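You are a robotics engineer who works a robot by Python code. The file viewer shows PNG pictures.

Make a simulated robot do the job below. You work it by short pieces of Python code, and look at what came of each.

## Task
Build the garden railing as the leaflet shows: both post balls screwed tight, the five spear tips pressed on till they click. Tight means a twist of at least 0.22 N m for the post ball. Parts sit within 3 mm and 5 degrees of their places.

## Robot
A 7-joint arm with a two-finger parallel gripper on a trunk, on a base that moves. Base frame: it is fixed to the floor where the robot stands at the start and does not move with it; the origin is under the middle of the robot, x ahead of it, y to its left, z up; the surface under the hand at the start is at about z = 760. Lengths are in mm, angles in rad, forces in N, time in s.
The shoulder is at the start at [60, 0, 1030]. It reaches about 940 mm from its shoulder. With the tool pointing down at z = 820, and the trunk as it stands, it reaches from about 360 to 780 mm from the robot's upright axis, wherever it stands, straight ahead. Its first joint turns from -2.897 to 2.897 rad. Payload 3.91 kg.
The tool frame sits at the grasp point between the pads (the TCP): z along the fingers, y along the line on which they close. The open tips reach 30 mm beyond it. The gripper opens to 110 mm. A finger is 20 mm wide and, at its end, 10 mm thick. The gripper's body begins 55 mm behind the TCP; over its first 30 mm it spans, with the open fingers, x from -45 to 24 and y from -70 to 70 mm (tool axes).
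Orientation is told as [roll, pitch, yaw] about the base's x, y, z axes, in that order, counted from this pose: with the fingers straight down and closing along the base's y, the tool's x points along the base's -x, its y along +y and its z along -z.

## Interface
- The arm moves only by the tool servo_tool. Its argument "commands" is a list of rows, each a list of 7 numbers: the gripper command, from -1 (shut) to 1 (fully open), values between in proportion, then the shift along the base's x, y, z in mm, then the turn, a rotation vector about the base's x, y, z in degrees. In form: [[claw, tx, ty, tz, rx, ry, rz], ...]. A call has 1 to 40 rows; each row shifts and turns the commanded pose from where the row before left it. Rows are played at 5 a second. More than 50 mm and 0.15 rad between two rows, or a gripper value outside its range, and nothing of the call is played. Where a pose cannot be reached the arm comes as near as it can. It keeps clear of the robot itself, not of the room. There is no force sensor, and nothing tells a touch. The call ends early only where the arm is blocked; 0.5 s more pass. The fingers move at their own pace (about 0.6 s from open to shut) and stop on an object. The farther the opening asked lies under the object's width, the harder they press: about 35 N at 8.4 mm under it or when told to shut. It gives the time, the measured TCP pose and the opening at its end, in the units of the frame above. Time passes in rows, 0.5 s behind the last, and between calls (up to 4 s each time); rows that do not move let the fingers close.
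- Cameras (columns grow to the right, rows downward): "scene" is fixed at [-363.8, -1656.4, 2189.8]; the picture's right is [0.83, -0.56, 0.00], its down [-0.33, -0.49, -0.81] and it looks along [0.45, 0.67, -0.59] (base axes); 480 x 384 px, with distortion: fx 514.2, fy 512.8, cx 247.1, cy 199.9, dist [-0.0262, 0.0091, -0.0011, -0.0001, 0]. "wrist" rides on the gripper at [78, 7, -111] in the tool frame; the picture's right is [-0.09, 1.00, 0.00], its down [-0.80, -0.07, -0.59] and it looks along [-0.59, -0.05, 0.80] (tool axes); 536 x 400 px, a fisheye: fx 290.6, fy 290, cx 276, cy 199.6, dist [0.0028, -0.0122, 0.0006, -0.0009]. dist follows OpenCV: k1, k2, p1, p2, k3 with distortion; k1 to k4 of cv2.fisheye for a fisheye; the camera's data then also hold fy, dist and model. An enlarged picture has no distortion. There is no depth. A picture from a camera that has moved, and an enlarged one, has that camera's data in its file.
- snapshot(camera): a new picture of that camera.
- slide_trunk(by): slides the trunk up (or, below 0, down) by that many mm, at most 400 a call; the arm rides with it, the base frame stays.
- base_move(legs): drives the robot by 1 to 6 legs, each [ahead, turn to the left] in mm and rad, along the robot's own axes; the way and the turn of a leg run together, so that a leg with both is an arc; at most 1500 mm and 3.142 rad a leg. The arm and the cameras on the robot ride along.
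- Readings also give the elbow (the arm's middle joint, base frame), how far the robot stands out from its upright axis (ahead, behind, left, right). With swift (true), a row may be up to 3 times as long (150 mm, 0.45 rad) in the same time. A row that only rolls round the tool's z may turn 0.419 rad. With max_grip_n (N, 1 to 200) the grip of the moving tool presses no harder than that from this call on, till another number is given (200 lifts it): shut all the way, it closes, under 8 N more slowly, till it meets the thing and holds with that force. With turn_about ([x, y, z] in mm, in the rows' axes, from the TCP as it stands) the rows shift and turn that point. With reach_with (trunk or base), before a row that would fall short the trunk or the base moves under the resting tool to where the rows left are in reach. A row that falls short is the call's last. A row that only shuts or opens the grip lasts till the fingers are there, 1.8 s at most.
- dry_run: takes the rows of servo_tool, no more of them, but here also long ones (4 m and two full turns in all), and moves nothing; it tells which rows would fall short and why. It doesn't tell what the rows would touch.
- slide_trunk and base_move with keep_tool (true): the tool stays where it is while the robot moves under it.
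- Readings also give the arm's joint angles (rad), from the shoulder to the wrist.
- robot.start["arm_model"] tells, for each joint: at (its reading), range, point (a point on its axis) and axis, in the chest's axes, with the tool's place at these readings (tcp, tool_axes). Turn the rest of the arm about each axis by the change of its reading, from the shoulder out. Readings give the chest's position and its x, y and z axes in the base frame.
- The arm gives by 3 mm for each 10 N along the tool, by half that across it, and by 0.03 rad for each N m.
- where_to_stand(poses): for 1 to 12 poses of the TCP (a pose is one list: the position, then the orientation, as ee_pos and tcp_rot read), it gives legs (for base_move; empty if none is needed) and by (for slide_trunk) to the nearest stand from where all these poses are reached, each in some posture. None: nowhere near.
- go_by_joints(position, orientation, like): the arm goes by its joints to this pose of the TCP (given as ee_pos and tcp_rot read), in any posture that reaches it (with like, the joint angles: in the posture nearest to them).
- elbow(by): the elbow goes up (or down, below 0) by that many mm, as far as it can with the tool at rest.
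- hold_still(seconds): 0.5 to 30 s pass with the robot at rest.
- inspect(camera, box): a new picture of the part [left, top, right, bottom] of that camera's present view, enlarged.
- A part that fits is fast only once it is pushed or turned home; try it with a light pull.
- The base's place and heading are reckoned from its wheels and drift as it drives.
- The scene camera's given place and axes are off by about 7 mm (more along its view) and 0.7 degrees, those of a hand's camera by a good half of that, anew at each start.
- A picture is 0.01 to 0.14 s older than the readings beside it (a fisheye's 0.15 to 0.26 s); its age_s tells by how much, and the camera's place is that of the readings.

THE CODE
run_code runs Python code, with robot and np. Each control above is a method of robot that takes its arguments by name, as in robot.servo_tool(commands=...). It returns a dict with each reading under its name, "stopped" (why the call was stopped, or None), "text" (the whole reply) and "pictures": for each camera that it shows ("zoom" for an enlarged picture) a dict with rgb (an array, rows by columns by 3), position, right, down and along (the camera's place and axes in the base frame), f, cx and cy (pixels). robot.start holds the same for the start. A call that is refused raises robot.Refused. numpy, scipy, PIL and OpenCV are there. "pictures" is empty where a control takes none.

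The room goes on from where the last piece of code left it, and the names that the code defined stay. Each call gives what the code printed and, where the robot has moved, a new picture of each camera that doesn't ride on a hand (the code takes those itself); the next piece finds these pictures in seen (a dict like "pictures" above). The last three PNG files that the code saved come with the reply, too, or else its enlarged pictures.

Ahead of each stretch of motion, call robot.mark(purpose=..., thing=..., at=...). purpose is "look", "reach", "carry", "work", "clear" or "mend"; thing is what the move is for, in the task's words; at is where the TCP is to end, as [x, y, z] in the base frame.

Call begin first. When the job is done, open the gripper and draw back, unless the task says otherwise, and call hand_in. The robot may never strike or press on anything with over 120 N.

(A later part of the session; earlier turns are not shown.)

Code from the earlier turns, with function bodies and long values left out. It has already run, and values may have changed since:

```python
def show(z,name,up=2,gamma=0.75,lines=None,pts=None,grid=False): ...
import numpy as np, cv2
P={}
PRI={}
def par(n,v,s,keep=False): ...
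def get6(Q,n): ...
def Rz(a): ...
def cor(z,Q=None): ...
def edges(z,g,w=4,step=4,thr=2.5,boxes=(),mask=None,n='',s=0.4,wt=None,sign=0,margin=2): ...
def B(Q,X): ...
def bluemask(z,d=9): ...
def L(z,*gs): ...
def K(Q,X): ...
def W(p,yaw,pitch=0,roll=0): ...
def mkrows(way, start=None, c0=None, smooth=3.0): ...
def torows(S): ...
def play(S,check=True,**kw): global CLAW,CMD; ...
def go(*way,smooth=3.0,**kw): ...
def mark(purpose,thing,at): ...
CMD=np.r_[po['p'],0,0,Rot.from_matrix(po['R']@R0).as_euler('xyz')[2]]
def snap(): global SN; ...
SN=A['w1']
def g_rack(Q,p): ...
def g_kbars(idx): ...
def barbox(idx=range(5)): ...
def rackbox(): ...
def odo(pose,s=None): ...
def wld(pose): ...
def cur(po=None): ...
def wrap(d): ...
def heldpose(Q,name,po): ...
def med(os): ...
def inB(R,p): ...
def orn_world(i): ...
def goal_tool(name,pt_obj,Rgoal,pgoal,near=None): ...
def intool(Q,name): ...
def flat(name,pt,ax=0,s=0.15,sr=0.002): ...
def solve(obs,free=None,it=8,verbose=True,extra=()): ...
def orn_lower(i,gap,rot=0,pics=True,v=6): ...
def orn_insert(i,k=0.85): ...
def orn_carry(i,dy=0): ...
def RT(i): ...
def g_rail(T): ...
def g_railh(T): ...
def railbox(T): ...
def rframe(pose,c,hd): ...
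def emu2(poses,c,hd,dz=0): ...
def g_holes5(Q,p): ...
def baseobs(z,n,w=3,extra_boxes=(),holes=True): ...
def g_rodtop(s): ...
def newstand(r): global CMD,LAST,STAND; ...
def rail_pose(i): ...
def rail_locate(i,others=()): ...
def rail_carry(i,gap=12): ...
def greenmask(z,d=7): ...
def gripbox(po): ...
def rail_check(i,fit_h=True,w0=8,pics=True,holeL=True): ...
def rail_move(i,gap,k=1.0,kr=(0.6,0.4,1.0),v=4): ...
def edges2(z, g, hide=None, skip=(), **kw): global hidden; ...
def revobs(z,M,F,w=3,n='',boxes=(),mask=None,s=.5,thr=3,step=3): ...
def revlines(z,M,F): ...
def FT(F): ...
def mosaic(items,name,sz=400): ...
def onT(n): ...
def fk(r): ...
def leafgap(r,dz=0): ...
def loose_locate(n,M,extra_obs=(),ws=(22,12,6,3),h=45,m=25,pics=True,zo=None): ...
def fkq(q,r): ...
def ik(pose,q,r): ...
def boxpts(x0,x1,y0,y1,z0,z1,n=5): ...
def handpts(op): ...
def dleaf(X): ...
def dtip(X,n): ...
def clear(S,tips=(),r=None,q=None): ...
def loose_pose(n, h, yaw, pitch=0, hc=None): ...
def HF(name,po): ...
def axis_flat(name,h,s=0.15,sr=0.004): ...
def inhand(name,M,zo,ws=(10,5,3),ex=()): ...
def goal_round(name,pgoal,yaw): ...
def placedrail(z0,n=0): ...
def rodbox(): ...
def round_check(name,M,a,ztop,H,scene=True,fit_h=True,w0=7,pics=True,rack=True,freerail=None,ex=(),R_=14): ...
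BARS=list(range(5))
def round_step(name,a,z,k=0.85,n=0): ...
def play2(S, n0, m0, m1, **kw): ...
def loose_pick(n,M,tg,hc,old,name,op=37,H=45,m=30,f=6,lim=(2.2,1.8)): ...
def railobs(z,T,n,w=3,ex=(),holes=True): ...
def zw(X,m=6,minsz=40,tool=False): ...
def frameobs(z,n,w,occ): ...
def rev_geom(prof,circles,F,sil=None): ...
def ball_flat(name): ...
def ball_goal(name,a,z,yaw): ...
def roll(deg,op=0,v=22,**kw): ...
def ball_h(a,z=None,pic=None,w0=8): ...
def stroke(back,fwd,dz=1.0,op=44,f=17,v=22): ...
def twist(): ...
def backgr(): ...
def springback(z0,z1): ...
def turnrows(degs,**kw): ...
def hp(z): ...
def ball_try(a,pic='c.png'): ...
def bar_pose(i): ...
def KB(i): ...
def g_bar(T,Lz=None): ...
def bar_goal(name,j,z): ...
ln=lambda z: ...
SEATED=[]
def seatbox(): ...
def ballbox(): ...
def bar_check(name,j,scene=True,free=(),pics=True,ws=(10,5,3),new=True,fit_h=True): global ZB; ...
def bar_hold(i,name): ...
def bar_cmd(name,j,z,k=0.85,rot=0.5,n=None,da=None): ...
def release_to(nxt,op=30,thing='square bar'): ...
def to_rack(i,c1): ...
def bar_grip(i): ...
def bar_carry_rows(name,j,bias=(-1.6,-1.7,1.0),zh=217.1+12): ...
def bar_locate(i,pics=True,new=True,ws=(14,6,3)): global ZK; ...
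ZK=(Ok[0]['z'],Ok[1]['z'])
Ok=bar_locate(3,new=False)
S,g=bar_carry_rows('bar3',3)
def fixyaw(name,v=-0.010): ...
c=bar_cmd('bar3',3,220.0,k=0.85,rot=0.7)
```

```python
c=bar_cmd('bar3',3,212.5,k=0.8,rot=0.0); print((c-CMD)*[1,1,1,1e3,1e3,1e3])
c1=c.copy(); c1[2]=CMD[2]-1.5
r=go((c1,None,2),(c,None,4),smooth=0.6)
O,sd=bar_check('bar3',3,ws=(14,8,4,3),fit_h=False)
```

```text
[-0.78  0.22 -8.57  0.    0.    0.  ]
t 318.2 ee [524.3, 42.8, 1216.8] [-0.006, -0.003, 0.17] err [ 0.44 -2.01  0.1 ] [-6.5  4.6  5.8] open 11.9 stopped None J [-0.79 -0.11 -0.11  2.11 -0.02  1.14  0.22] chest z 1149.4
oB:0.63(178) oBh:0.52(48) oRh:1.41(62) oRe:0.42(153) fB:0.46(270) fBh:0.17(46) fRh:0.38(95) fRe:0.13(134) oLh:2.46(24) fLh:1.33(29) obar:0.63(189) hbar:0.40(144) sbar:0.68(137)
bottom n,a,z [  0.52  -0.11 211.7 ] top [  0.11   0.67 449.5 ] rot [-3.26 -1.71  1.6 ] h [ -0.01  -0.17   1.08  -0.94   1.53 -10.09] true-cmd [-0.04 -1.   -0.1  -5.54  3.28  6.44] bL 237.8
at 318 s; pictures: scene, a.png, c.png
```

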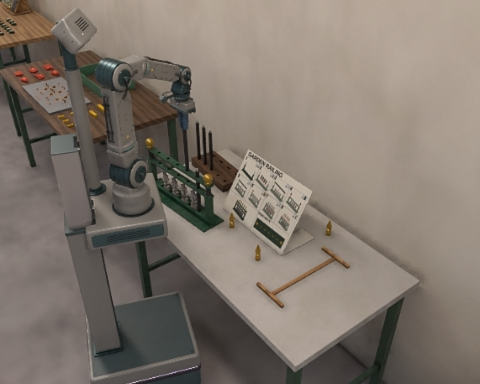

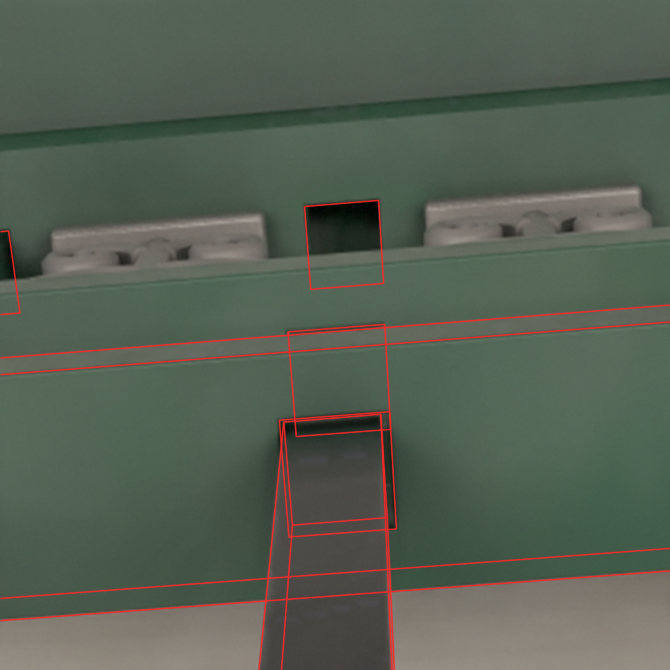

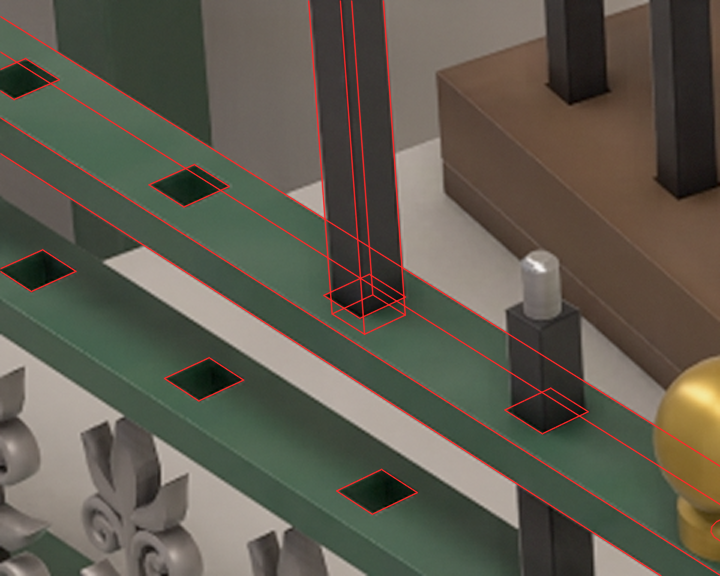

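```python
P['pr1_n']=-0.6
def footz(name): 
    R,p=heldpose(P,name,SN['pose']); return (p-R[:,2]*P['bL'])[2]-P['tz']
def bar_down(name,j,start=0):
    if start<=0:
        c=bar_cmd(name,j,154,k=0.9,rot=0.5); c1=c.copy(); c1[2]+=11
        r=go((c1,None,18),(c,None,5),smooth=1.5); O,sd=bar_check(name,j,ws=(14,8,4,3),fit_h=False)
        if r['ee_pos'][2]-CMD[2]>2.8: print('CAUGHT at lower rail'); return False
    if start<=1:
        c=bar_cmd(name,j,26.5,k=0.9,rot=0.7); c1=c.copy(); c1[2]+=12
        r=go((c1,None,25),(c,None,5),smooth=1.8); O,sd=bar_check(name,j,ws=(14,8,4,3),fit_h=False)
        if r['ee_pos'][2]-CMD[2]>2.8: print('CAUGHT at base'); return False
    c=bar_cmd(name,j,6.0,k=0.5,rot=0.3); r=go((c,None,7),smooth=1.2); O,sd=bar_check(name,j,ws=(14,8,4,3),fit_h=False)
    return True
print(bar_down('bar3',3))
```

```text
t 319.9 ee [523.8, 43.7, 1157.0] [-0.006, -0.004, 0.17] err [ 0.69 -0.8  -2.  ] [-7.8  2.5  6.6] open 11.9 stopped None J [-0.78 -0.05 -0.1   2.22 -0.02  0.96  0.22] chest z 1149.4
oB:0.20(178) oBh:0.24(58) oRh:0.50(67) oRe:0.46(203) fB:0.27(272) fBh:0.13(51) fRh:0.25(92) fRe:0.24(126) oLh:0.17(35) fLh:0.70(36) obar:0.72(129) hbar:0.42(122) sbar:0.60(96)
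bottom n,a,z [ -0.    -0.45 154.82] top [ -1.11   0.06 392.62] rot [-2.16 -4.67  1.94] h [ -0.01  -0.17   1.08  -0.94   1.53 -10.09] true-cmd [-0.41 -1.49  0.71 -6.1  -0.54  7.59] bL 237.8
t 322.0 ee [523.5, 41.7, 1029.8] [0.001, -0.004, 0.164] err [-0.38 -2.97 -0.88] [-1.8  0.2  2.1] open 11.9 stopped None J [-0.75  0.2  -0.09  2.39  0.03  0.55  0.17] chest z 1149.4
oB:0.29(77) oBh:0.78(23) oRh:0.60(51) oRe:0.87(140) fB:0.32(287) fBh:0.36(42) fRh:0.18(84) fRe:0.27(147) oLh:0.90(51) fLh:0.42(49) obar:0.77(130) hbar:0.61(46) sbar:0.59(113)
bottom n,a,z [ 0.01  0.39 26.37] top [ -0.38  -0.26 264.16] rot [ 2.76 -1.64 -4.58] h [ -0.01  -0.17   1.08  -0.94   1.53 -10.09] true-cmd [-0.4  -1.88  0.58 -2.67 -0.81  2.41] bL 237.8
t 323.3 ee [524.6, 43.3, 1013.8] [0.001, -0.002, 0.164] err [ 0.6  -1.39  3.48] [-1.2  1.8  0.7] open 11.9 stopped None J [-0.79  0.25 -0.13  2.4   0.07  0.49  0.14] chest z 1151.7
oB:0.23(118) oBh:0.70(33) oRh:0.61(32) oRe:0.93(156) fB:0.38(286) fBh:0.17(41) fRh:0.36(77) fRe:0.28(150) oLh:1.05(40) fLh:0.38(45) obar:0.92(123) hbar:0.64(59) sbar:0.26(111)
bottom n,a,z [0.24 0.9  9.95] top [ -0.38   0.8  247.75] rot [ 0.41 -2.6  -5.39] h [ -0.01  -0.17   1.08  -0.94   1.53 -10.09] true-cmd [-0.68 -0.84  4.53 -4.19 -2.25  0.24] bL 237.8
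True
at 323 s; pictures: scene, a.png, c.png
```

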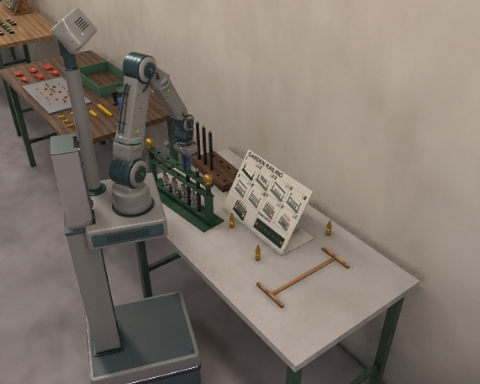

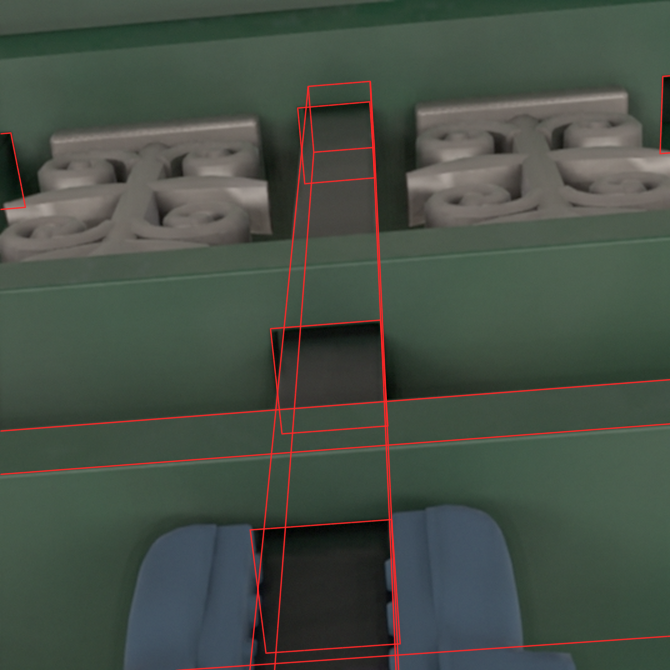

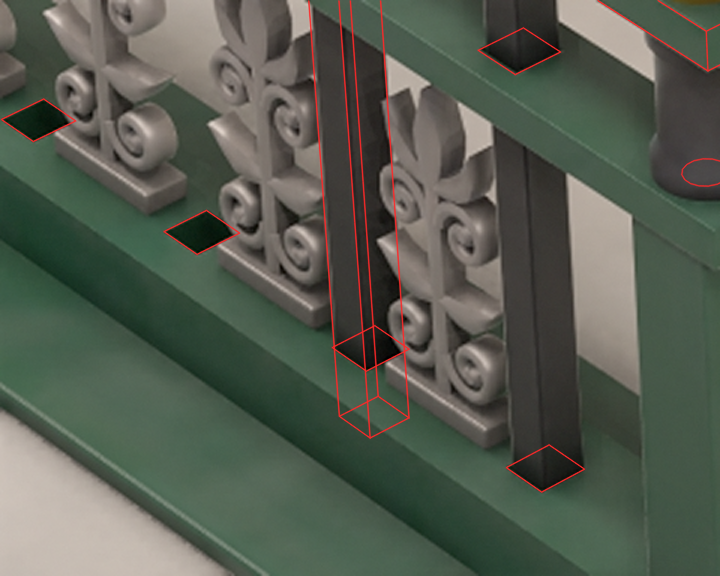

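```python
SEATED.append(3)
c1=release_to(None); play(to_rack(2,c1))
Ok=bar_locate(2)
d=wrap(bar_pose(2)-cur())
if np.abs(d[:2]).max()<3.5 and np.abs(d[3:]).max()<0.014:
    Ok=bar_grip(2)
```

```text
t 324.3 ee [524.7, 43.8, 1013.9] [-0.001, -0.002, 0.164] err [ 0.7  -0.89 -0.42] [-3.2  1.5  0.7] open 30.0 stopped None J [-0.79  0.25 -0.13  2.4   0.07  0.5   0.14] chest z 1151.9
t 327.4 ee [756.6, 231.1, 1059.0] [-0.007, 0.004, 0.0] err [-2.39 -2.13 -1.17] [-7.   4.   5.1] open 30.0 stopped None J [-0.9   0.78 -0.13  1.27  0.1   1.1   0.45] chest z 1151.9
o:0.48(134) bars:0.38(134) k:0.20(194)
to grasp [  1.02   2.07 -42.29   8.54  -1.57  -4.78] true-cmd [-2.22 -2.06  1.09 -8.54  1.57  4.78] noise [ 0.64  0.17  1.81 -0.61  0.14 -1.06]
t 328.7 ee [759.2, 232.7, 1018.0] [-0.001, 0.0, 0.001] err [-0.8  -2.6   0.13] [-6.1  1.   8.9] open 22.7 stopped None J [-0.89  0.84 -0.12  1.29  0.11  1.01  0.45] chest z 1151.9
t 329.9 ee [759.3, 232.8, 1017.9] [-0.001, -0.001, -0.005] err [-0.7  -2.5   0.03] [-6.1 -0.   2.9] open 12.3 stopped None J [-0.89  0.84 -0.12  1.29  0.11  1.02  0.46] chest z 1151.9
o:0.80(74) bars:0.43(128) k:0.20(162)
to grasp [-0.36  0.06  0.85 -1.98  2.65 -1.44] true-cmd [-1.86 -2.12  0.25 -3.15 -1.71  4.31] noise [-0.95  0.64 -0.02  6.   -1.35  1.82]
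at 330 s; pictures: scene, b.png
```

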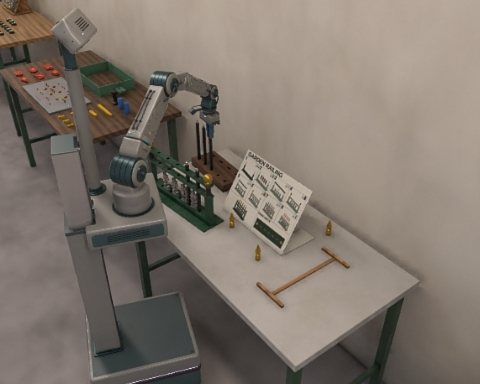

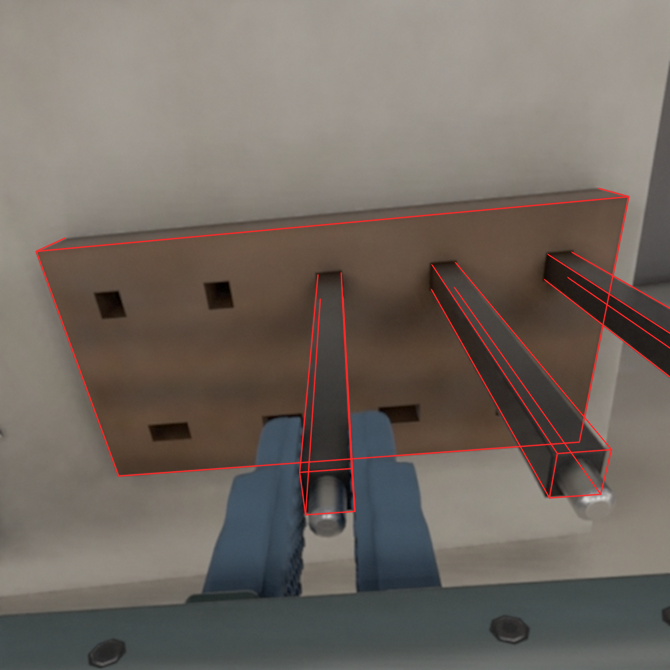

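```python
def bar_carry(i,name,bias=(-0.9,-1.2,0.3),zh=217.1+10):
    bar_hold(i,name); P[name+'_5']=-0.008; PRI[name+'_5']=(-0.008,0.0002)
    S,g=bar_carry_rows(name,i,bias=bias,zh=zh)
    mark('carry','square bar',wld(g))
    play(S,max_grip_n=200)
    return bar_check(name,i,ws=(14,8,4,3))
O,sd=bar_carry(2,'bar2')
```

```text
t 333.5 ee [512.8, 110.4, 1232.6] [0.0, 0.003, 0.175] err [-1.59 -3.04  0.56] [-2.9  5.2  4.2] open 12.0 stopped None J [-0.94 -0.07 -0.07  2.02 -0.    1.19  0.39] chest z 1151.9
oB:0.30(174) oBh:0.23(48) oRh:1.78(51) oRe:1.82(209) fB:0.34(262) fBh:0.23(50) fRh:0.74(92) fRe:0.97(129) oLh:0.17(23) fLh:0.21(29) obar:0.42(222) hbar:0.36(147) sbar:0.40(156)
bottom n,a,z [ -2.44  -0.19 228.47] top [ -1.33  -0.17 466.27] rot [-0.06  4.65  5.42] h [ 0.42 -0.12  0.17  1.54  3.15 -8.08] true-cmd [-2.63 -1.51  1.5  -1.56  1.5   5.5 ] bL 237.8
at 334 s; pictures: scene, a.png, c.png
```

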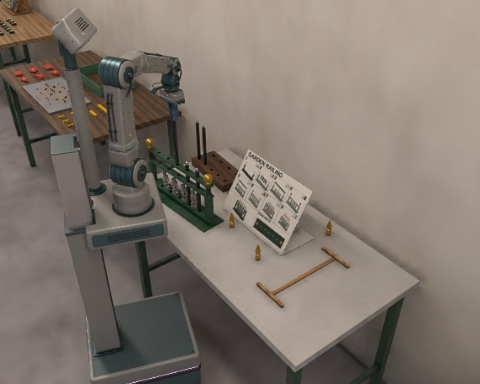

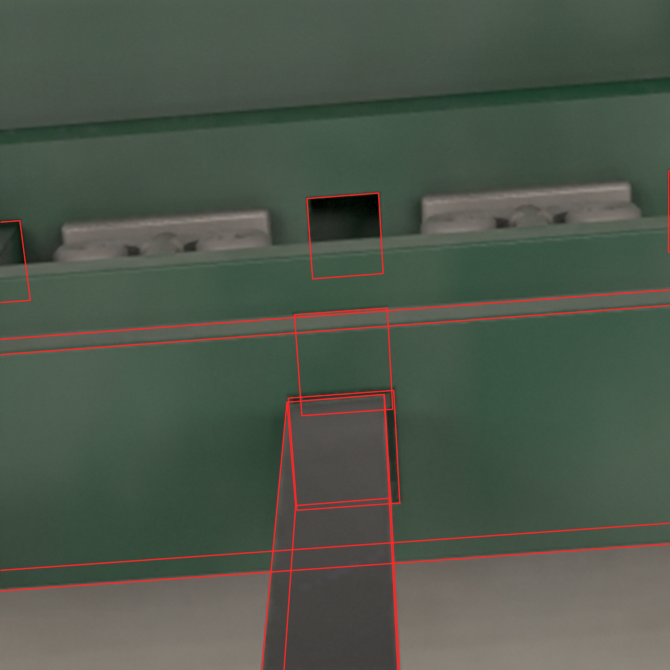

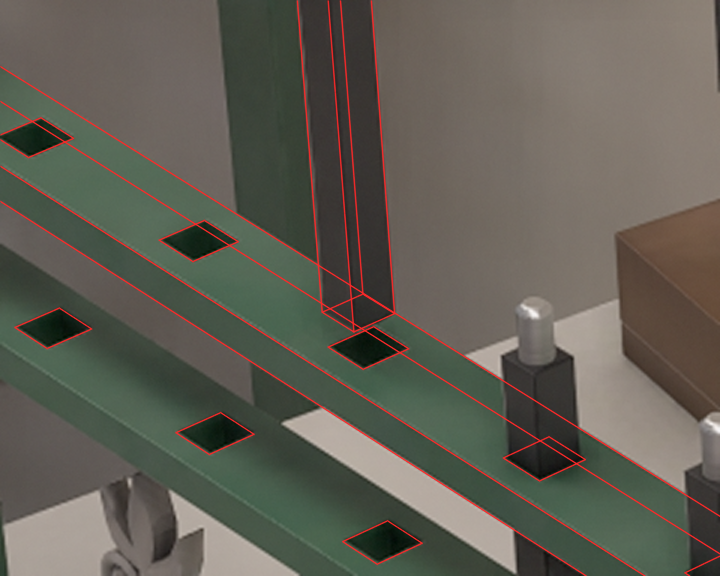

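```python
print({k:PRI[k] for k in PRI if k.startswith('pr')})
O,sd=bar_check('bar2',2,ws=(4,3),new=False,pics=False,free=['pr2_n','pr1_n'])
print({k:round(v,3) for k,v in P.items() if k.startswith('pr')})
c=bar_cmd('bar2',2,220.0,k=0.8,rot=0.4); print((c-CMD)*[1,1,1,1e3,1e3,1e3])
go((c,None,6),smooth=1.5)
O,sd=bar_check('bar2',2,ws=(14,8,4,3),fit_h=False)
```

```text
{'pr1_n': (0.0, 0.5), 'pr1_a': (0.0, 0.5), 'pr1_z': (0.0, 0.7), 'pr1_w': (0, 0.0015), 'pr2_n': (0.0, 0.5), 'pr2_a': (0.3, 0.5), 'pr2_z': (0.0, 0.7), 'pr2_w': (0.0, 0.0015)}
oB:0.35(174) oBh:0.25(48) oRh:1.06(50) oRe:0.65(212) fB:0.33(262) fBh:0.25(50) fRh:0.15(89) fRe:0.11(129) oLh:0.13(23) fLh:0.23(29) obar:0.37(222) hbar:0.37(148) sbar:0.53(156)
bottom n,a,z [ -2.37  -0.17 228.61] top [ -1.22  -0.16 466.41] rot [-0.02  4.83  6.09] h [ 0.13 -0.1   0.65  1.56  2.54 -8.09] true-cmd [-2.23 -1.46  1.16 -1.53  2.3   6.19] bL 237.8
{'pr1_n': np.float64(-0.47), 'pr1_a': np.float64(0.128), 'pr1_z': np.float64(-0.12), 'pr1_w': np.float64(-0.002), 'pr2_n': np.float64(-0.186), 'pr2_a': np.float64(0.305), 'pr2_z': np.float64(-0.067), 'pr2_w': np.float64(-0.001)}
[ 1.2   0.58 -8.61 -0.01 -1.93 -2.44]
t 334.5 ee [515.4, 111.3, 1223.6] [0.0, 0.003, 0.175] err [-0.19 -2.72  0.17] [-3.2  7.1  6.6] open 12.0 stopped None J [-0.93 -0.06 -0.07  2.03 -0.    1.17  0.39] chest z 1151.9
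oB:0.36(174) oBh:0.23(49) oRh:0.43(35) oRe:0.87(246) fB:0.25(262) fBh:0.26(49) fRh:0.49(94) fRe:0.33(131) oLh:0.13(24) fLh:0.15(29) obar:0.52(244) hbar:0.41(152) sbar:0.55(159)
bottom n,a,z [ -0.32  -0.09 218.55] top [  1.27   0.04 456.34] rot [-0.53  6.7   6.03] h [ 0.13 -0.1   0.65  1.56  2.54 -8.09] true-cmd [-0.99 -1.44 -0.3  -2.01  6.11  8.57] bL 237.8
at 335 s; pictures: scene, a.png, c.png
```

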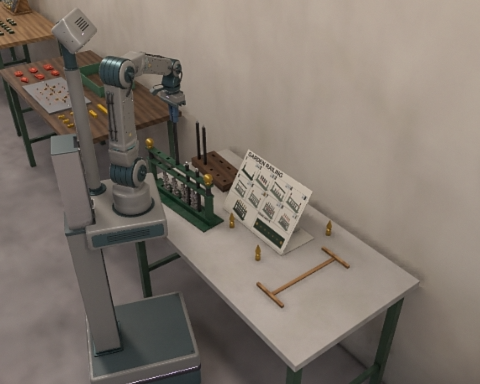

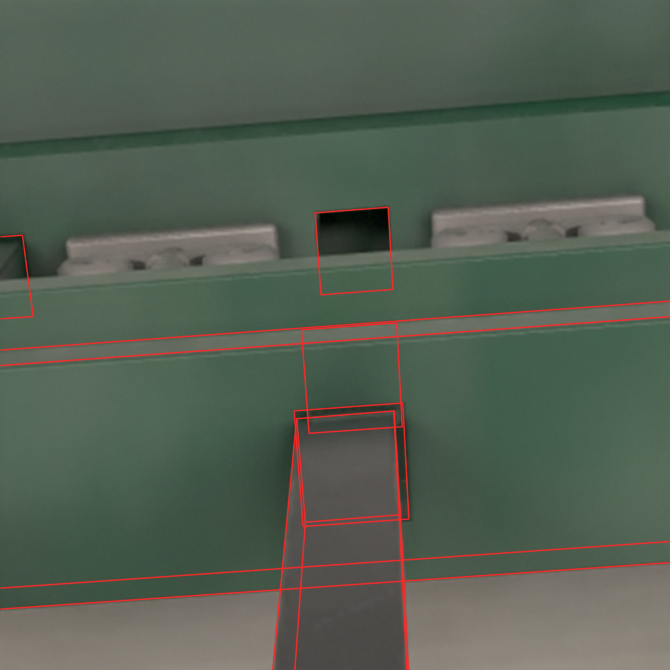

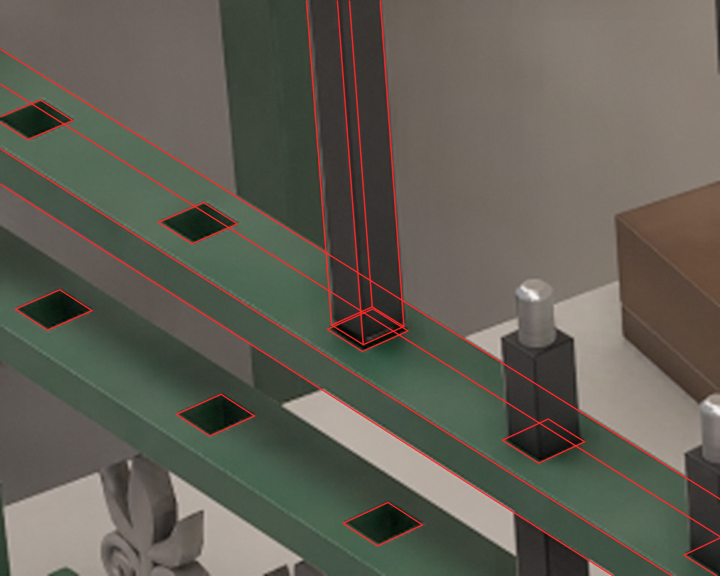

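```python
def bar_in(name,j):
    c=bar_cmd(name,j,211.5,k=0.7,rot=0.0)
    z0=footz(name); way=[(c,None,4)]
    if z0>219.3:
        c1=c.copy(); c1[2]=CMD[2]-(z0-219.0); way=[(c1,None,2.5),(c,None,4)]
    r=go(*way,smooth=0.6); O,sd=bar_check(name,j,ws=(14,8,4,3),fit_h=False)
    if r['ee_pos'][2]-CMD[2]>2.5 or footz(name)>214.5: print('CAUGHT at upper rail'); return False
    return bar_down(name,j)
print(bar_in('bar2',2))
```

```text
t 335.4 ee [516.1, 111.8, 1216.4] [0.0, 0.003, 0.175] err [ 0.46 -2.51  0.02] [-3.2  7.1  6.6] open 12.0 stopped None J [-0.93 -0.05 -0.07  2.04  0.    1.15  0.39] chest z 1151.9
oB:0.30(174) oBh:0.28(46) oRh:0.40(58) oRe:0.74(228) fB:0.37(262) fBh:0.21(52) fRh:0.40(94) fRe:0.16(120) oLh:0.24(24) fLh:0.21(28) obar:0.57(190) hbar:0.41(150) sbar:0.46(140)
bottom n,a,z [ -0.09  -0.17 213.69] top [  1.05  -0.55 451.49] rot [1.59 4.82 5.82] h [ 0.13 -0.1   0.65  1.56  2.54 -8.09] true-cmd [-1.18 -2.36  1.89  0.09  4.2   8.35] bL 237.8
t 337.1 ee [516.2, 112.8, 1156.1] [-0.006, 0.003, 0.164] err [ 1.55 -1.81 -0.6 ] [-8.7  8.7 -1.5] open 12.0 stopped None J [-0.92  0.02 -0.06  2.16 -0.    0.97  0.4 ] chest z 1151.9
oB:0.69(174) oBh:0.32(57) oRh:0.59(71) oRe:0.80(227) fB:0.23(261) fBh:0.20(62) fRh:0.33(92) fRe:0.26(132) oLh:1.81(33) fLh:0.46(33) obar:0.59(123) hbar:0.48(119) sbar:1.06(90)
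bottom n,a,z [  0.23  -0.78 153.13] top [  0.7    0.31 390.93] rot [-4.6   1.96 -3.36] h [ 0.13 -0.1   0.65  1.56  2.54 -8.09] true-cmd [-0.69 -1.85  1.02 -5.34  3.8   2.11] bL 237.8
t 339.4 ee [513.9, 111.4, 1030.4] [0.001, -0.007, 0.173] err [-0.23 -3.05  0.33] [-3.6  0.8  5.2] open 12.0 stopped None J [-0.95  0.25 -0.09  2.33  0.04  0.56  0.35] chest z 1151.4
oB:0.90(55) oBh:0.27(29) oRh:0.19(61) oRe:1.66(172) fB:0.39(262) fBh:0.31(47) fRh:0.19(87) fRe:0.17(124) oLh:1.04(40) fLh:0.28(43) obar:0.78(142) hbar:0.94(57) sbar:0.82(112)
bottom n,a,z [ 1.28  0.63 26.18] top [ -0.35   0.52 263.97] rot [ 0.44 -6.89  2.7 ] h [ 0.13 -0.1   0.65  1.56  2.54 -8.09] true-cmd [-1.28 -1.67  0.69 -3.6  -3.7   5.82] bL 237.8
t 340.6 ee [513.7, 110.4, 1013.2] [0.002, -0.009, 0.173] err [-0.34 -3.75  3.31] [-1.8 -3.   6. ] open 12.0 stopped None J [-0.94  0.29 -0.08  2.34  0.05  0.51  0.34] chest z 1151.6
oB:0.83(107) oBh:0.32(30) oRh:0.08(33) oRe:1.59(185) fB:0.28(261) fBh:0.25(46) fRh:0.18(75) fRe:0.19(147) oLh:0.82(54) fLh:0.28(48) obar:0.85(121) hbar:0.84(63) sbar:0.71(114)
bottom n,a,z [1.38 0.36 8.81] top [ -0.35   0.4  246.6 ] rot [-0.15 -7.32  2.07] h [ 0.13 -0.1   0.65  1.56  2.54 -8.09] true-cmd [-1.16 -1.5   3.5  -4.07 -6.19  6.  ] bL 237.8
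True
at 341 s; pictures: scene, a.png, c.png
```

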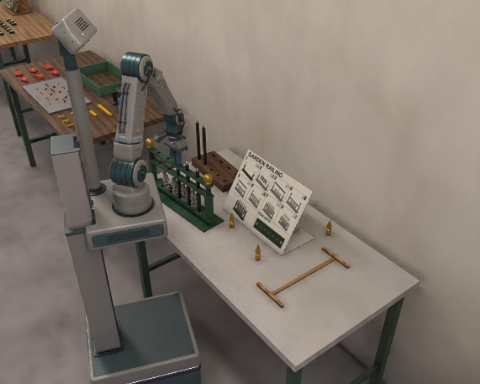

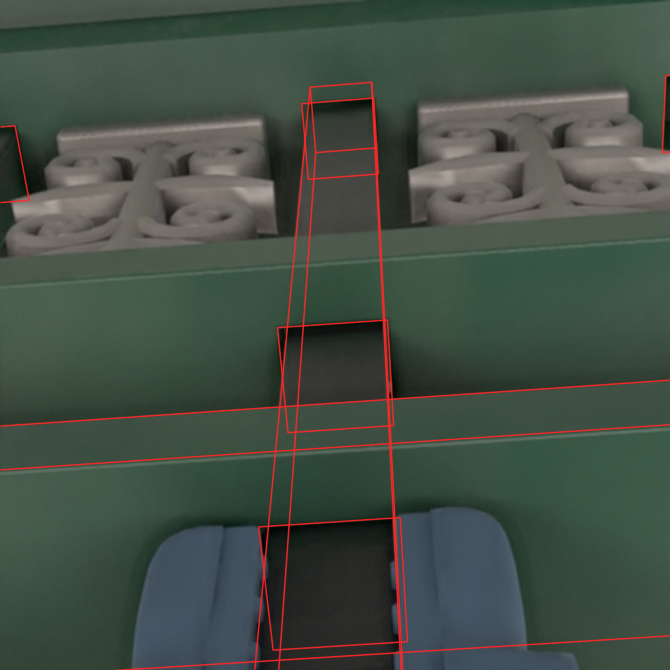

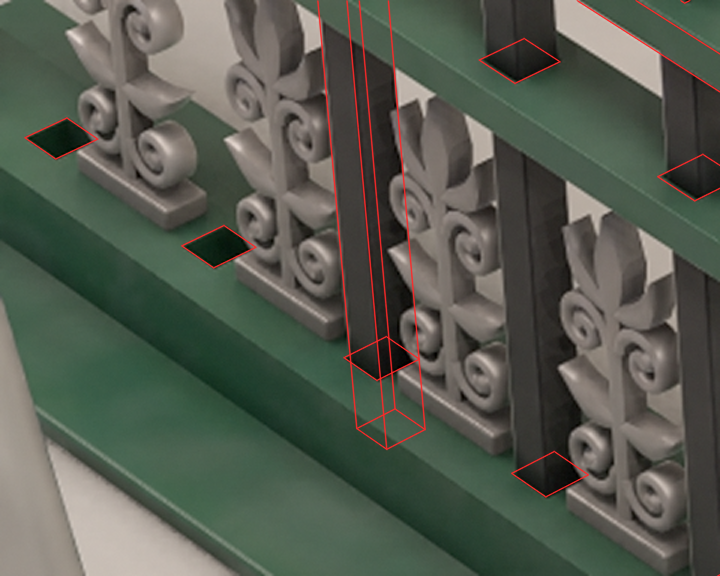

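```python
SEATED.append(2)
def to_rack(i,c1,bias=(-2.0,-1.8,0.8)):
    h=odo(bar_pose(i)); h[2]+=42; h[:3]-=bias
    c2=h.copy(); c2[2]+=14
    mark('reach','square bar',bar_pose(i))
    c1=c1.copy(); c1[2]+=6
    return mkrows([(c1,None,24),(c2,None,42),(h,None,10)],smooth=2.5)
c1=release_to(None); play(to_rack(1,c1))
Ok=bar_locate(1)
d=wrap(bar_pose(1)-cur())
if np.abs(d[:2]).max()<3.5 and np.abs(d[3:]).max()<0.014:
    Ok=bar_grip(1)
```

```text
t 341.6 ee [515.0, 113.3, 1012.0] [-0.005, -0.002, 0.174] err [ 0.96 -0.85 -1.89] [-9.8  2.7  7. ] open 30.1 stopped None J [-0.94  0.29 -0.09  2.33  0.04  0.52  0.35] chest z 1149.1
t 344.8 ee [759.4, 294.4, 1059.1] [-0.005, 0.008, 0.0] err [-0.71 -2.54 -1.07] [-5.   8.   5.1] open 30.1 stopped None J [-0.94  0.9  -0.08  1.06  0.07  1.2   0.56] chest z 1149.2
o:0.59(185) bars:0.56(98) k:0.21(138)
to grasp [ -0.25  -0.1  -41.11   6.64  -5.56  -5.26] true-cmd [-1.76 -1.69 -0.09 -6.64  5.56  5.26] noise [ 0.4  -1.03  0.33 -0.64 -2.06 -0.17]
t 346.7 ee [760.7, 294.5, 1018.3] [0.001, 0.003, -0.006] err [ 0.85 -2.34 -0.75] [-2.9  6.4  2.2] open 22.0 stopped None J [-0.94  0.93 -0.08  1.1   0.07  1.11  0.57] chest z 1149.2
t 347.5 ee [761.2, 295.0, 1017.8] [-0.002, 0.001, -0.009] err [ 1.35 -1.84 -1.25] [-5.9  4.4 -0.8] open 12.4 stopped None J [-0.94  0.94 -0.08  1.09  0.07  1.12  0.57] chest z 1149.2
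o:0.45(74) bars:0.49(86) k:0.35(136)
to grasp [-0.11 -0.05 -1.09 -3.31  1.9   1.29] true-cmd [-1.65 -1.64  1.   -0.68  1.43  1.87] noise [-2.1  -0.99  0.31  3.8  -3.92  2.14]
at 348 s; pictures: scene, b.png
```

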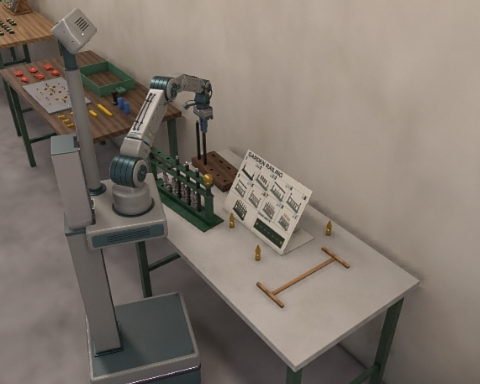

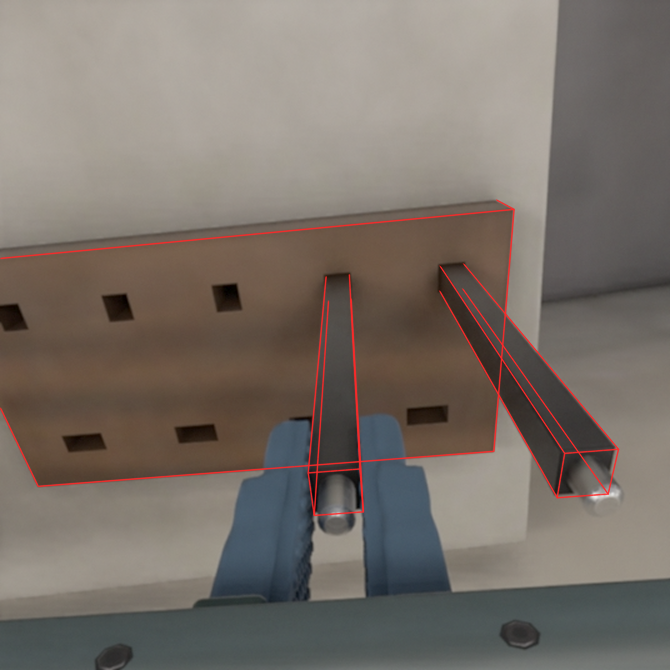

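```python
O,sd=bar_carry(1,'bar1',bias=(-1.8,-1.5,0.8))
```

```text
t 351.2 ee [503.6, 180.9, 1232.4] [-0.004, 0.001, 0.173] err [-0.17 -2.   -1.08] [-7.7  1.6  4.9] open 12.0 stopped None J [-1.07  0.02 -0.04  1.92 -0.    1.21  0.56] chest z 1149.0
oB:0.53(173) oBh:0.21(51) oRh:0.49(63) oRe:0.96(175) fB:0.29(261) fBh:0.20(47) fRh:0.28(97) fRe:0.15(134) oLh:0.56(23) fLh:0.29(29) obar:0.44(198) hbar:0.37(150) sbar:0.35(170)
bottom n,a,z [  0.28  -1.58 226.97] top [ -0.21   0.12 464.76] rot [-7.13 -2.02  6.35] h [-0.26  0.03  0.41  1.07 -1.8  -8.09] true-cmd [-1.79 -1.34  0.25 -8.21 -0.14  6.44] bL 237.8
at 351 s; pictures: scene, a.png, c.png
```

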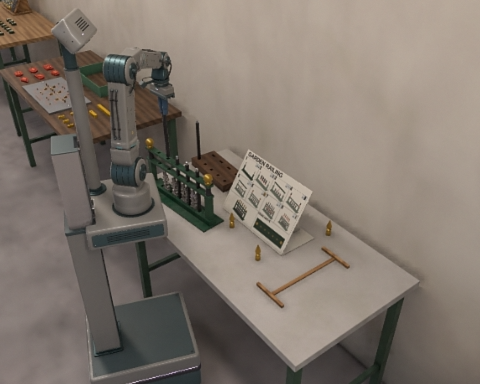

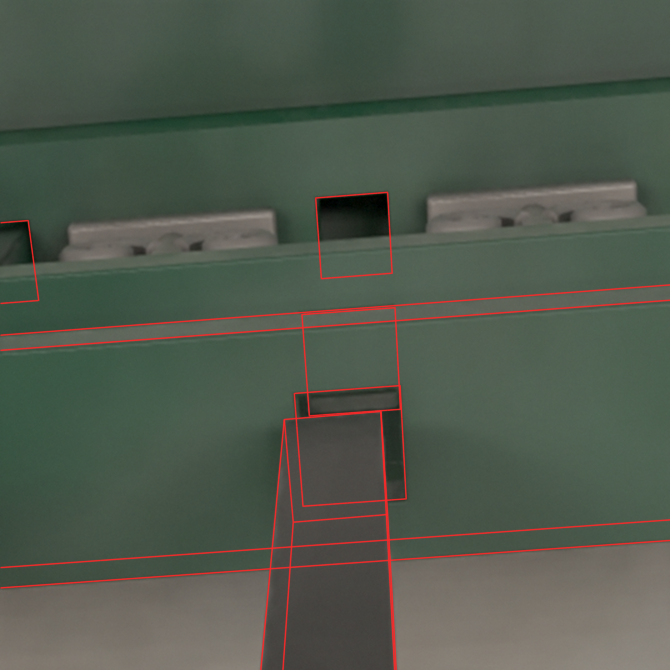

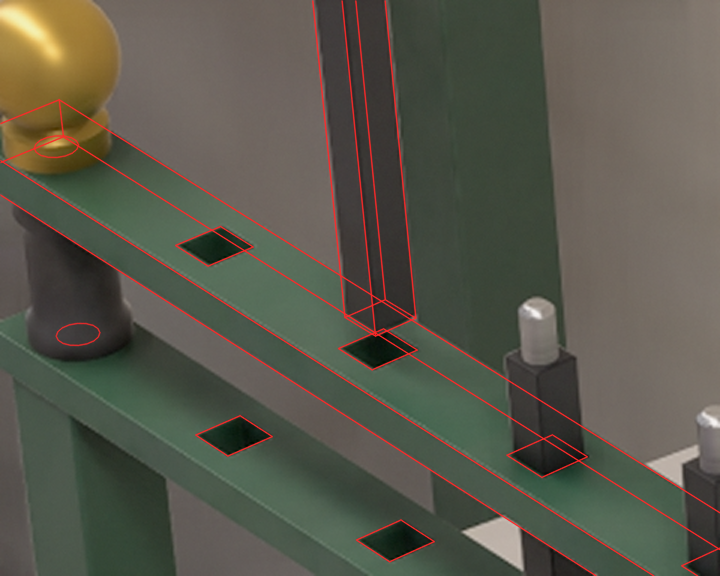

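```python
def bar_near(name,j,k=0.8,rot=0.4):
    c=bar_cmd(name,j,220.3,k=k,rot=rot); print((c-CMD)*[1,1,1,1e3,1e3,1e3])
    go((c,None,6),smooth=1.5)
    O,sd=bar_check(name,j,ws=(14,8,4,3),fit_h=False)
    R,p=heldpose(P,name,SN['pose']); e=inB(R,p-R[:,2]*P['bL'])[:2]-[P['pr2_n'],(2-j)*70+P['pr2_a']]
    return e
e=bar_near('bar1',1); print(e)
if np.abs(e).max()<0.95: print(bar_in('bar1',1))
```

```text
[-0.3   0.77 -6.66  2.86  0.79 -2.54]
t 352.1 ee [505.1, 181.7, 1227.0] [-0.004, 0.001, 0.173] err [ 1.62 -1.97  0.19] [-10.4   0.4   7.5] open 12.0 stopped None J [-1.07  0.03 -0.04  1.93 -0.    1.19  0.56] chest z 1149.0
oB:0.36(173) oBh:0.20(50) oRh:0.46(61) oRe:0.75(201) fB:0.23(264) fBh:0.23(47) fRh:0.30(96) fRe:0.45(132) oLh:0.44(23) fLh:0.14(28) obar:0.67(210) hbar:0.30(145) sbar:1.10(168)
bottom n,a,z [  0.73  -0.94 221.12] top [  0.19   0.59 458.92] rot [-6.44 -2.24  5.76] h [-0.26  0.03  0.41  1.07 -1.8  -8.09] true-cmd [ -1.17  -1.59   1.07 -10.38  -1.17   8.4 ] bL 237.8
[ 0.91 -1.25]
at 352 s; pictures: scene, a.png, c.png
```

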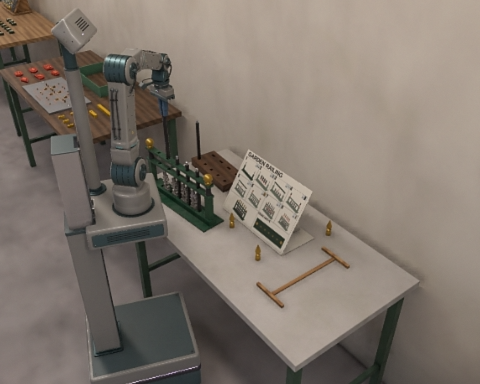

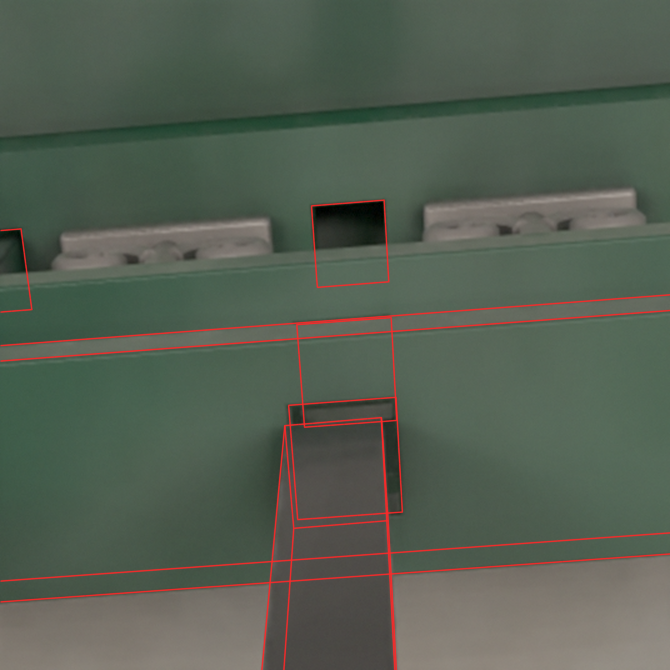

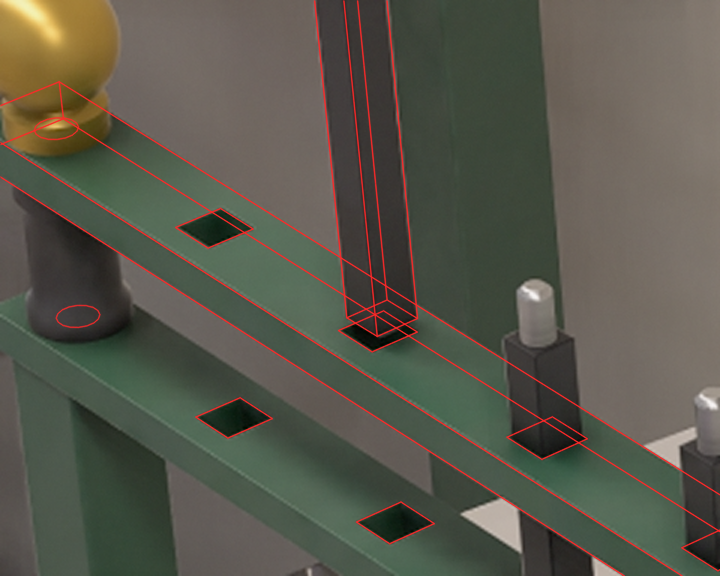

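```python
def foot_err(name,j):
    R,p=heldpose(P,name,SN['pose']); return inB(R,p-R[:,2]*P['bL'])[:2]-[P['pr2_n'],(2-j)*70+P['pr2_a']]
c=bar_cmd('bar1',1,219.3,k=0.9,rot=0); print((c-CMD)*[1,1,1,1e3,1e3,1e3])
go((c,None,3),smooth=0.6)
O,sd=bar_check('bar1',1,ws=(14,8,4,3),fit_h=False); e=foot_err('bar1',1); print(e)
if np.abs(e).max()<0.85: print(bar_in('bar1',1))
```

```text
[-0.99  0.98 -1.82  0.    0.    0.  ]
t 352.9 ee [503.4, 183.9, 1225.2] [-0.004, 0.001, 0.173] err [ 0.92 -0.74  0.21] [-10.4   0.4   7.5] open 12.0 stopped None J [-1.07  0.03 -0.04  1.93 -0.    1.18  0.56] chest z 1149.0
oB:0.25(173) oBh:0.18(49) oRh:0.64(36) oRe:0.86(167) fB:0.26(262) fBh:0.19(47) fRh:0.19(85) fRe:0.30(138) oLh:0.19(23) fLh:0.21(29) obar:0.86(201) hbar:0.27(141) sbar:0.81(168)
bottom n,a,z [  0.18   0.74 219.31] top [ -0.26   2.61 457.11] rot [-7.85 -1.85  5.5 ] h [-0.26  0.03  0.41  1.07 -1.8  -8.09] true-cmd [ -0.94  -0.64   1.08 -11.79  -0.76   8.14] bL 237.8
[0.37 0.44]
t 353.8 ee [502.1, 182.9, 1217.1] [-0.004, 0.001, 0.173] err [-0.18 -1.4  -0.08] [-10.4   0.4   7.5] open 12.0 stopped None J [-1.07  0.03 -0.03  1.95 -0.    1.16  0.56] chest z 1149.0
oB:0.18(173) oBh:0.34(51) oRh:0.59(62) oRe:0.30(190) fB:0.26(261) fBh:0.20(49) fRh:0.19(96) fRe:0.13(131) oLh:0.85(24) fLh:0.76(28) obar:0.96(167) hbar:0.30(140) sbar:0.47(150)
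bottom n,a,z [  0.04   0.57 210.08] top [ -0.36   2.88 447.86] rot [-9.71 -1.67  5.6 ] h [-0.26  0.03  0.41  1.07 -1.8  -8.09] true-cmd [ -0.88  -0.03  -0.35 -13.64  -0.56   8.24] bL 237.8
t 355.4 ee [502.1, 181.9, 1161.8] [0.003, -0.002, 0.164] err [-0.19 -0.79  0.69] [-7.6 -3.   1.3] open 12.0 stopped None J [-1.06  0.08 -0.03  2.06  0.    0.99  0.56] chest z 1149.0
oB:1.11(172) oBh:0.35(56) oRh:0.73(44) oRe:1.31(119) fB:0.28(264) fBh:0.28(51) fRh:0.46(86) fRe:0.24(124) oLh:2.25(32) fLh:0.83(33) obar:1.54(112) hbar:0.75(136) sbar:0.57(109)
bottom n,a,z [  0.43   0.78 156.27] top [ -0.69   0.87 394.06] rot [-0.36 -4.72 -4.64] h [-0.26  0.03  0.41  1.07 -1.8  -8.09] true-cmd [-0.91 -0.53  1.92 -9.16 -4.52  0.79] bL 237.8
t 357.5 ee [503.3, 179.6, 1031.7] [0.005, 0.004, 0.17] err [ 0.47 -2.41  0.36] [-6.4 -0.1  4.1] open 12.0 stopped None J [-1.08  0.31 -0.06  2.22  0.04  0.61  0.52] chest z 1149.4
oB:1.07(66) oBh:0.24(29) oRh:0.41(63) oRe:2.09(160) fB:0.41(281) fBh:0.24(37) fRh:0.17(84) fRe:0.23(125) oLh:1.57(39) fLh:0.56(42) obar:1.11(144) hbar:0.69(60) sbar:0.71(114)
bottom n,a,z [ 0.16  1.03 26.  ] top [  0.05   0.13 263.8 ] rot [ 3.75 -0.47  3.14] h [-0.26  0.03  0.41  1.07 -1.8  -8.09] true-cmd [-0.56 -0.47  1.42 -5.29 -3.61  5.33] bL 237.8
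t 358.6 ee [503.7, 180.0, 1015.3] [0.007, 0.006, 0.17] err [ 0.88 -1.76  3.96] [-3.6  2.3  5. ] open 12.0 stopped None J [-1.07  0.35 -0.05  2.22  0.05  0.57  0.51] chest z 1149.5
oB:1.09(124) oBh:0.14(31) oRh:0.34(39) oRe:1.87(166) fB:0.45(279) fBh:0.19(34) fRh:0.18(78) fRe:0.19(147) oLh:1.17(51) fLh:0.50(45) obar:0.68(116) hbar:0.48(66) sbar:0.78(112)
bottom n,a,z [-0.25  0.82 10.13] top [  0.21  -0.15 247.93] rot [4.07 1.92 2.5 ] h [-0.26  0.03  0.41  1.07 -1.8  -8.09] true-cmd [-0.34 -0.49  5.55 -3.82 -1.36  5.63] bL 237.8
True
at 359 s; pictures: scene, a.png, c.png
```

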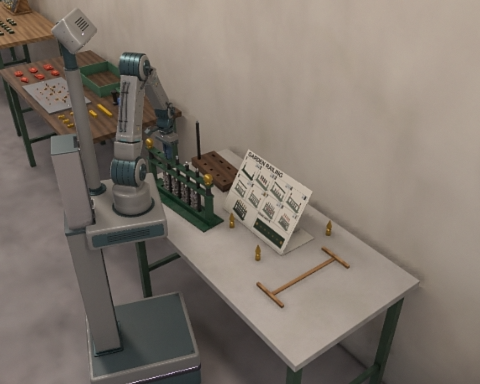

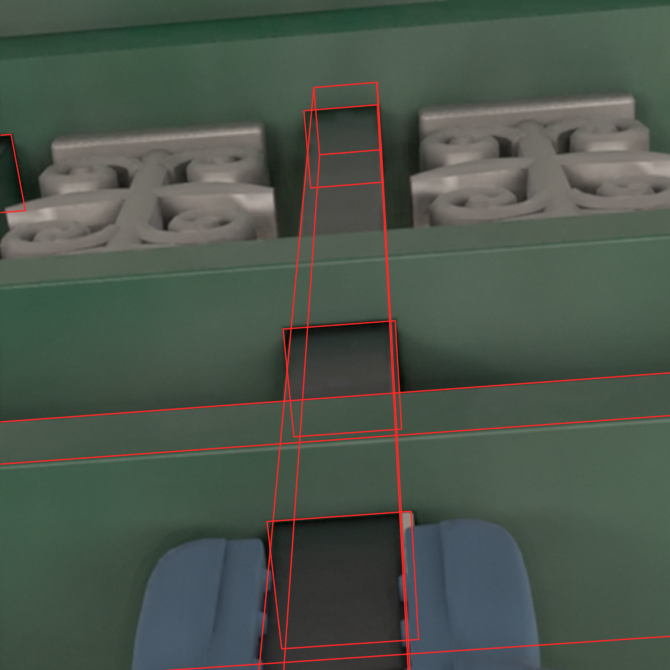

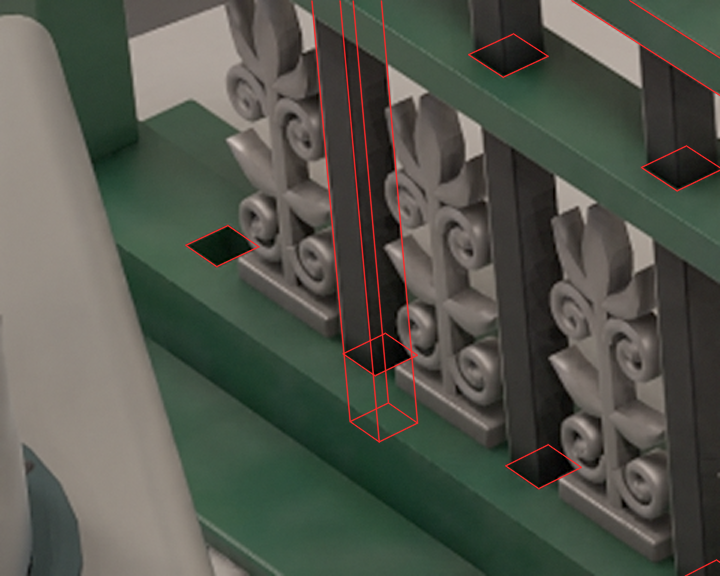

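```python
SEATED.append(1)
c0=CMD.copy(); c0[2]+=4; c1=c0.copy(); c1[2]+=58
h=odo(bar_pose(0)); h[2]+=42; h[:3]-=(-2,-1.8,.8); c2=h.copy(); c2[2]+=10
gq=h.copy(); gq[2]-=42; l1=gq.copy(); l1[2]+=66
g0=W(B(P,[0,140,217+10+244]),P['b_a']); g0=odo(g0); l2=l1.copy(); l2[:3]=gq[:3]+(g0[:3]-gq[:3])*.7; l2[2]=g0[2]+17
S=mkrows([(c1,None,40),(c2,None,45),(h,None,20),(gq,None,30),(l1,None,30),(l2,None,45),(g0,None,40)],smooth=0.5)
print(len(S),robot.dry_run(commands=torows(S))['text'][:800])
q=clear(S[:len(S)//2])
```

```text
23 every row is in reach
{'fore-leaf': 371, 'wrist-leaf': 327, 'body-leaf': 295, 'wall': 235, 'table': 221, 'cam-leaf': 390, 'fing-leaf': 305} q [-1.01  1.05 -0.09  0.78  0.08  1.32  0.64]
at 359 s; pictures: scene
```

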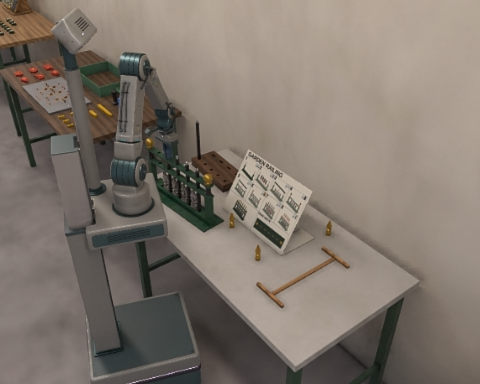

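```python
c1=release_to(None); play(to_rack(0,c1))
Ok=bar_locate(0)
d=wrap(bar_pose(0)-cur())
if np.abs(d[:2]).max()<3.5 and np.abs(d[3:]).max()<0.014:
    Ok=bar_grip(0)
```

```text
t 359.7 ee [503.5, 180.5, 1016.5] [0.006, 0.008, 0.171] err [ 0.68 -1.26  1.16] [-4.9  4.1  6. ] open 29.8 stopped None J [-1.07  0.35 -0.05  2.23  0.05  0.57  0.51] chest z 1149.3
t 362.9 ee [762.1, 357.6, 1058.6] [-0.002, 0.003, -0.004] err [ 1.68 -1.25 -1.57] [-2.   3.   1.1] open 29.8 stopped None J [-1.    1.04 -0.07  0.76  0.06  1.34  0.65] chest z 1149.4
o:0.71(215) bars:0.61(29) k:0.21(119)
to grasp [ -2.13  -0.24 -40.83   2.59  -2.84  -3.68] true-cmd [ 0.12 -1.55 -0.37 -2.59  2.84  3.68] noise [-0.56 -0.01  0.64 -0.7  -0.43  2.27]
t 364.6 ee [759.2, 356.7, 1021.1] [-0.003, 0.005, -0.002] err [ 0.91 -1.9   1.76] [-4.5  6.7  5.3] open 22.1 stopped None J [-1.    1.07 -0.07  0.83  0.06  1.25  0.65] chest z 1149.4
t 365.9 ee [758.0, 356.3, 1019.5] [-0.003, 0.003, -0.002] err [-0.29 -2.3   0.16] [-4.5  4.7  5.3] open 12.3 stopped None J [-1.    1.06 -0.07  0.84  0.06  1.25  0.65] chest z 1149.4
o:0.56(128) bars:0.61(20) k:0.14(98)
to grasp [ 1.52 -0.1  -2.18 -1.01 -1.61 -5.35] true-cmd [-1.4  -1.45  1.81 -0.54  3.32  7.55] noise [0.09 0.07 0.55 3.58 0.04 2.18]
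at 366 s; pictures: scene, b.png
```

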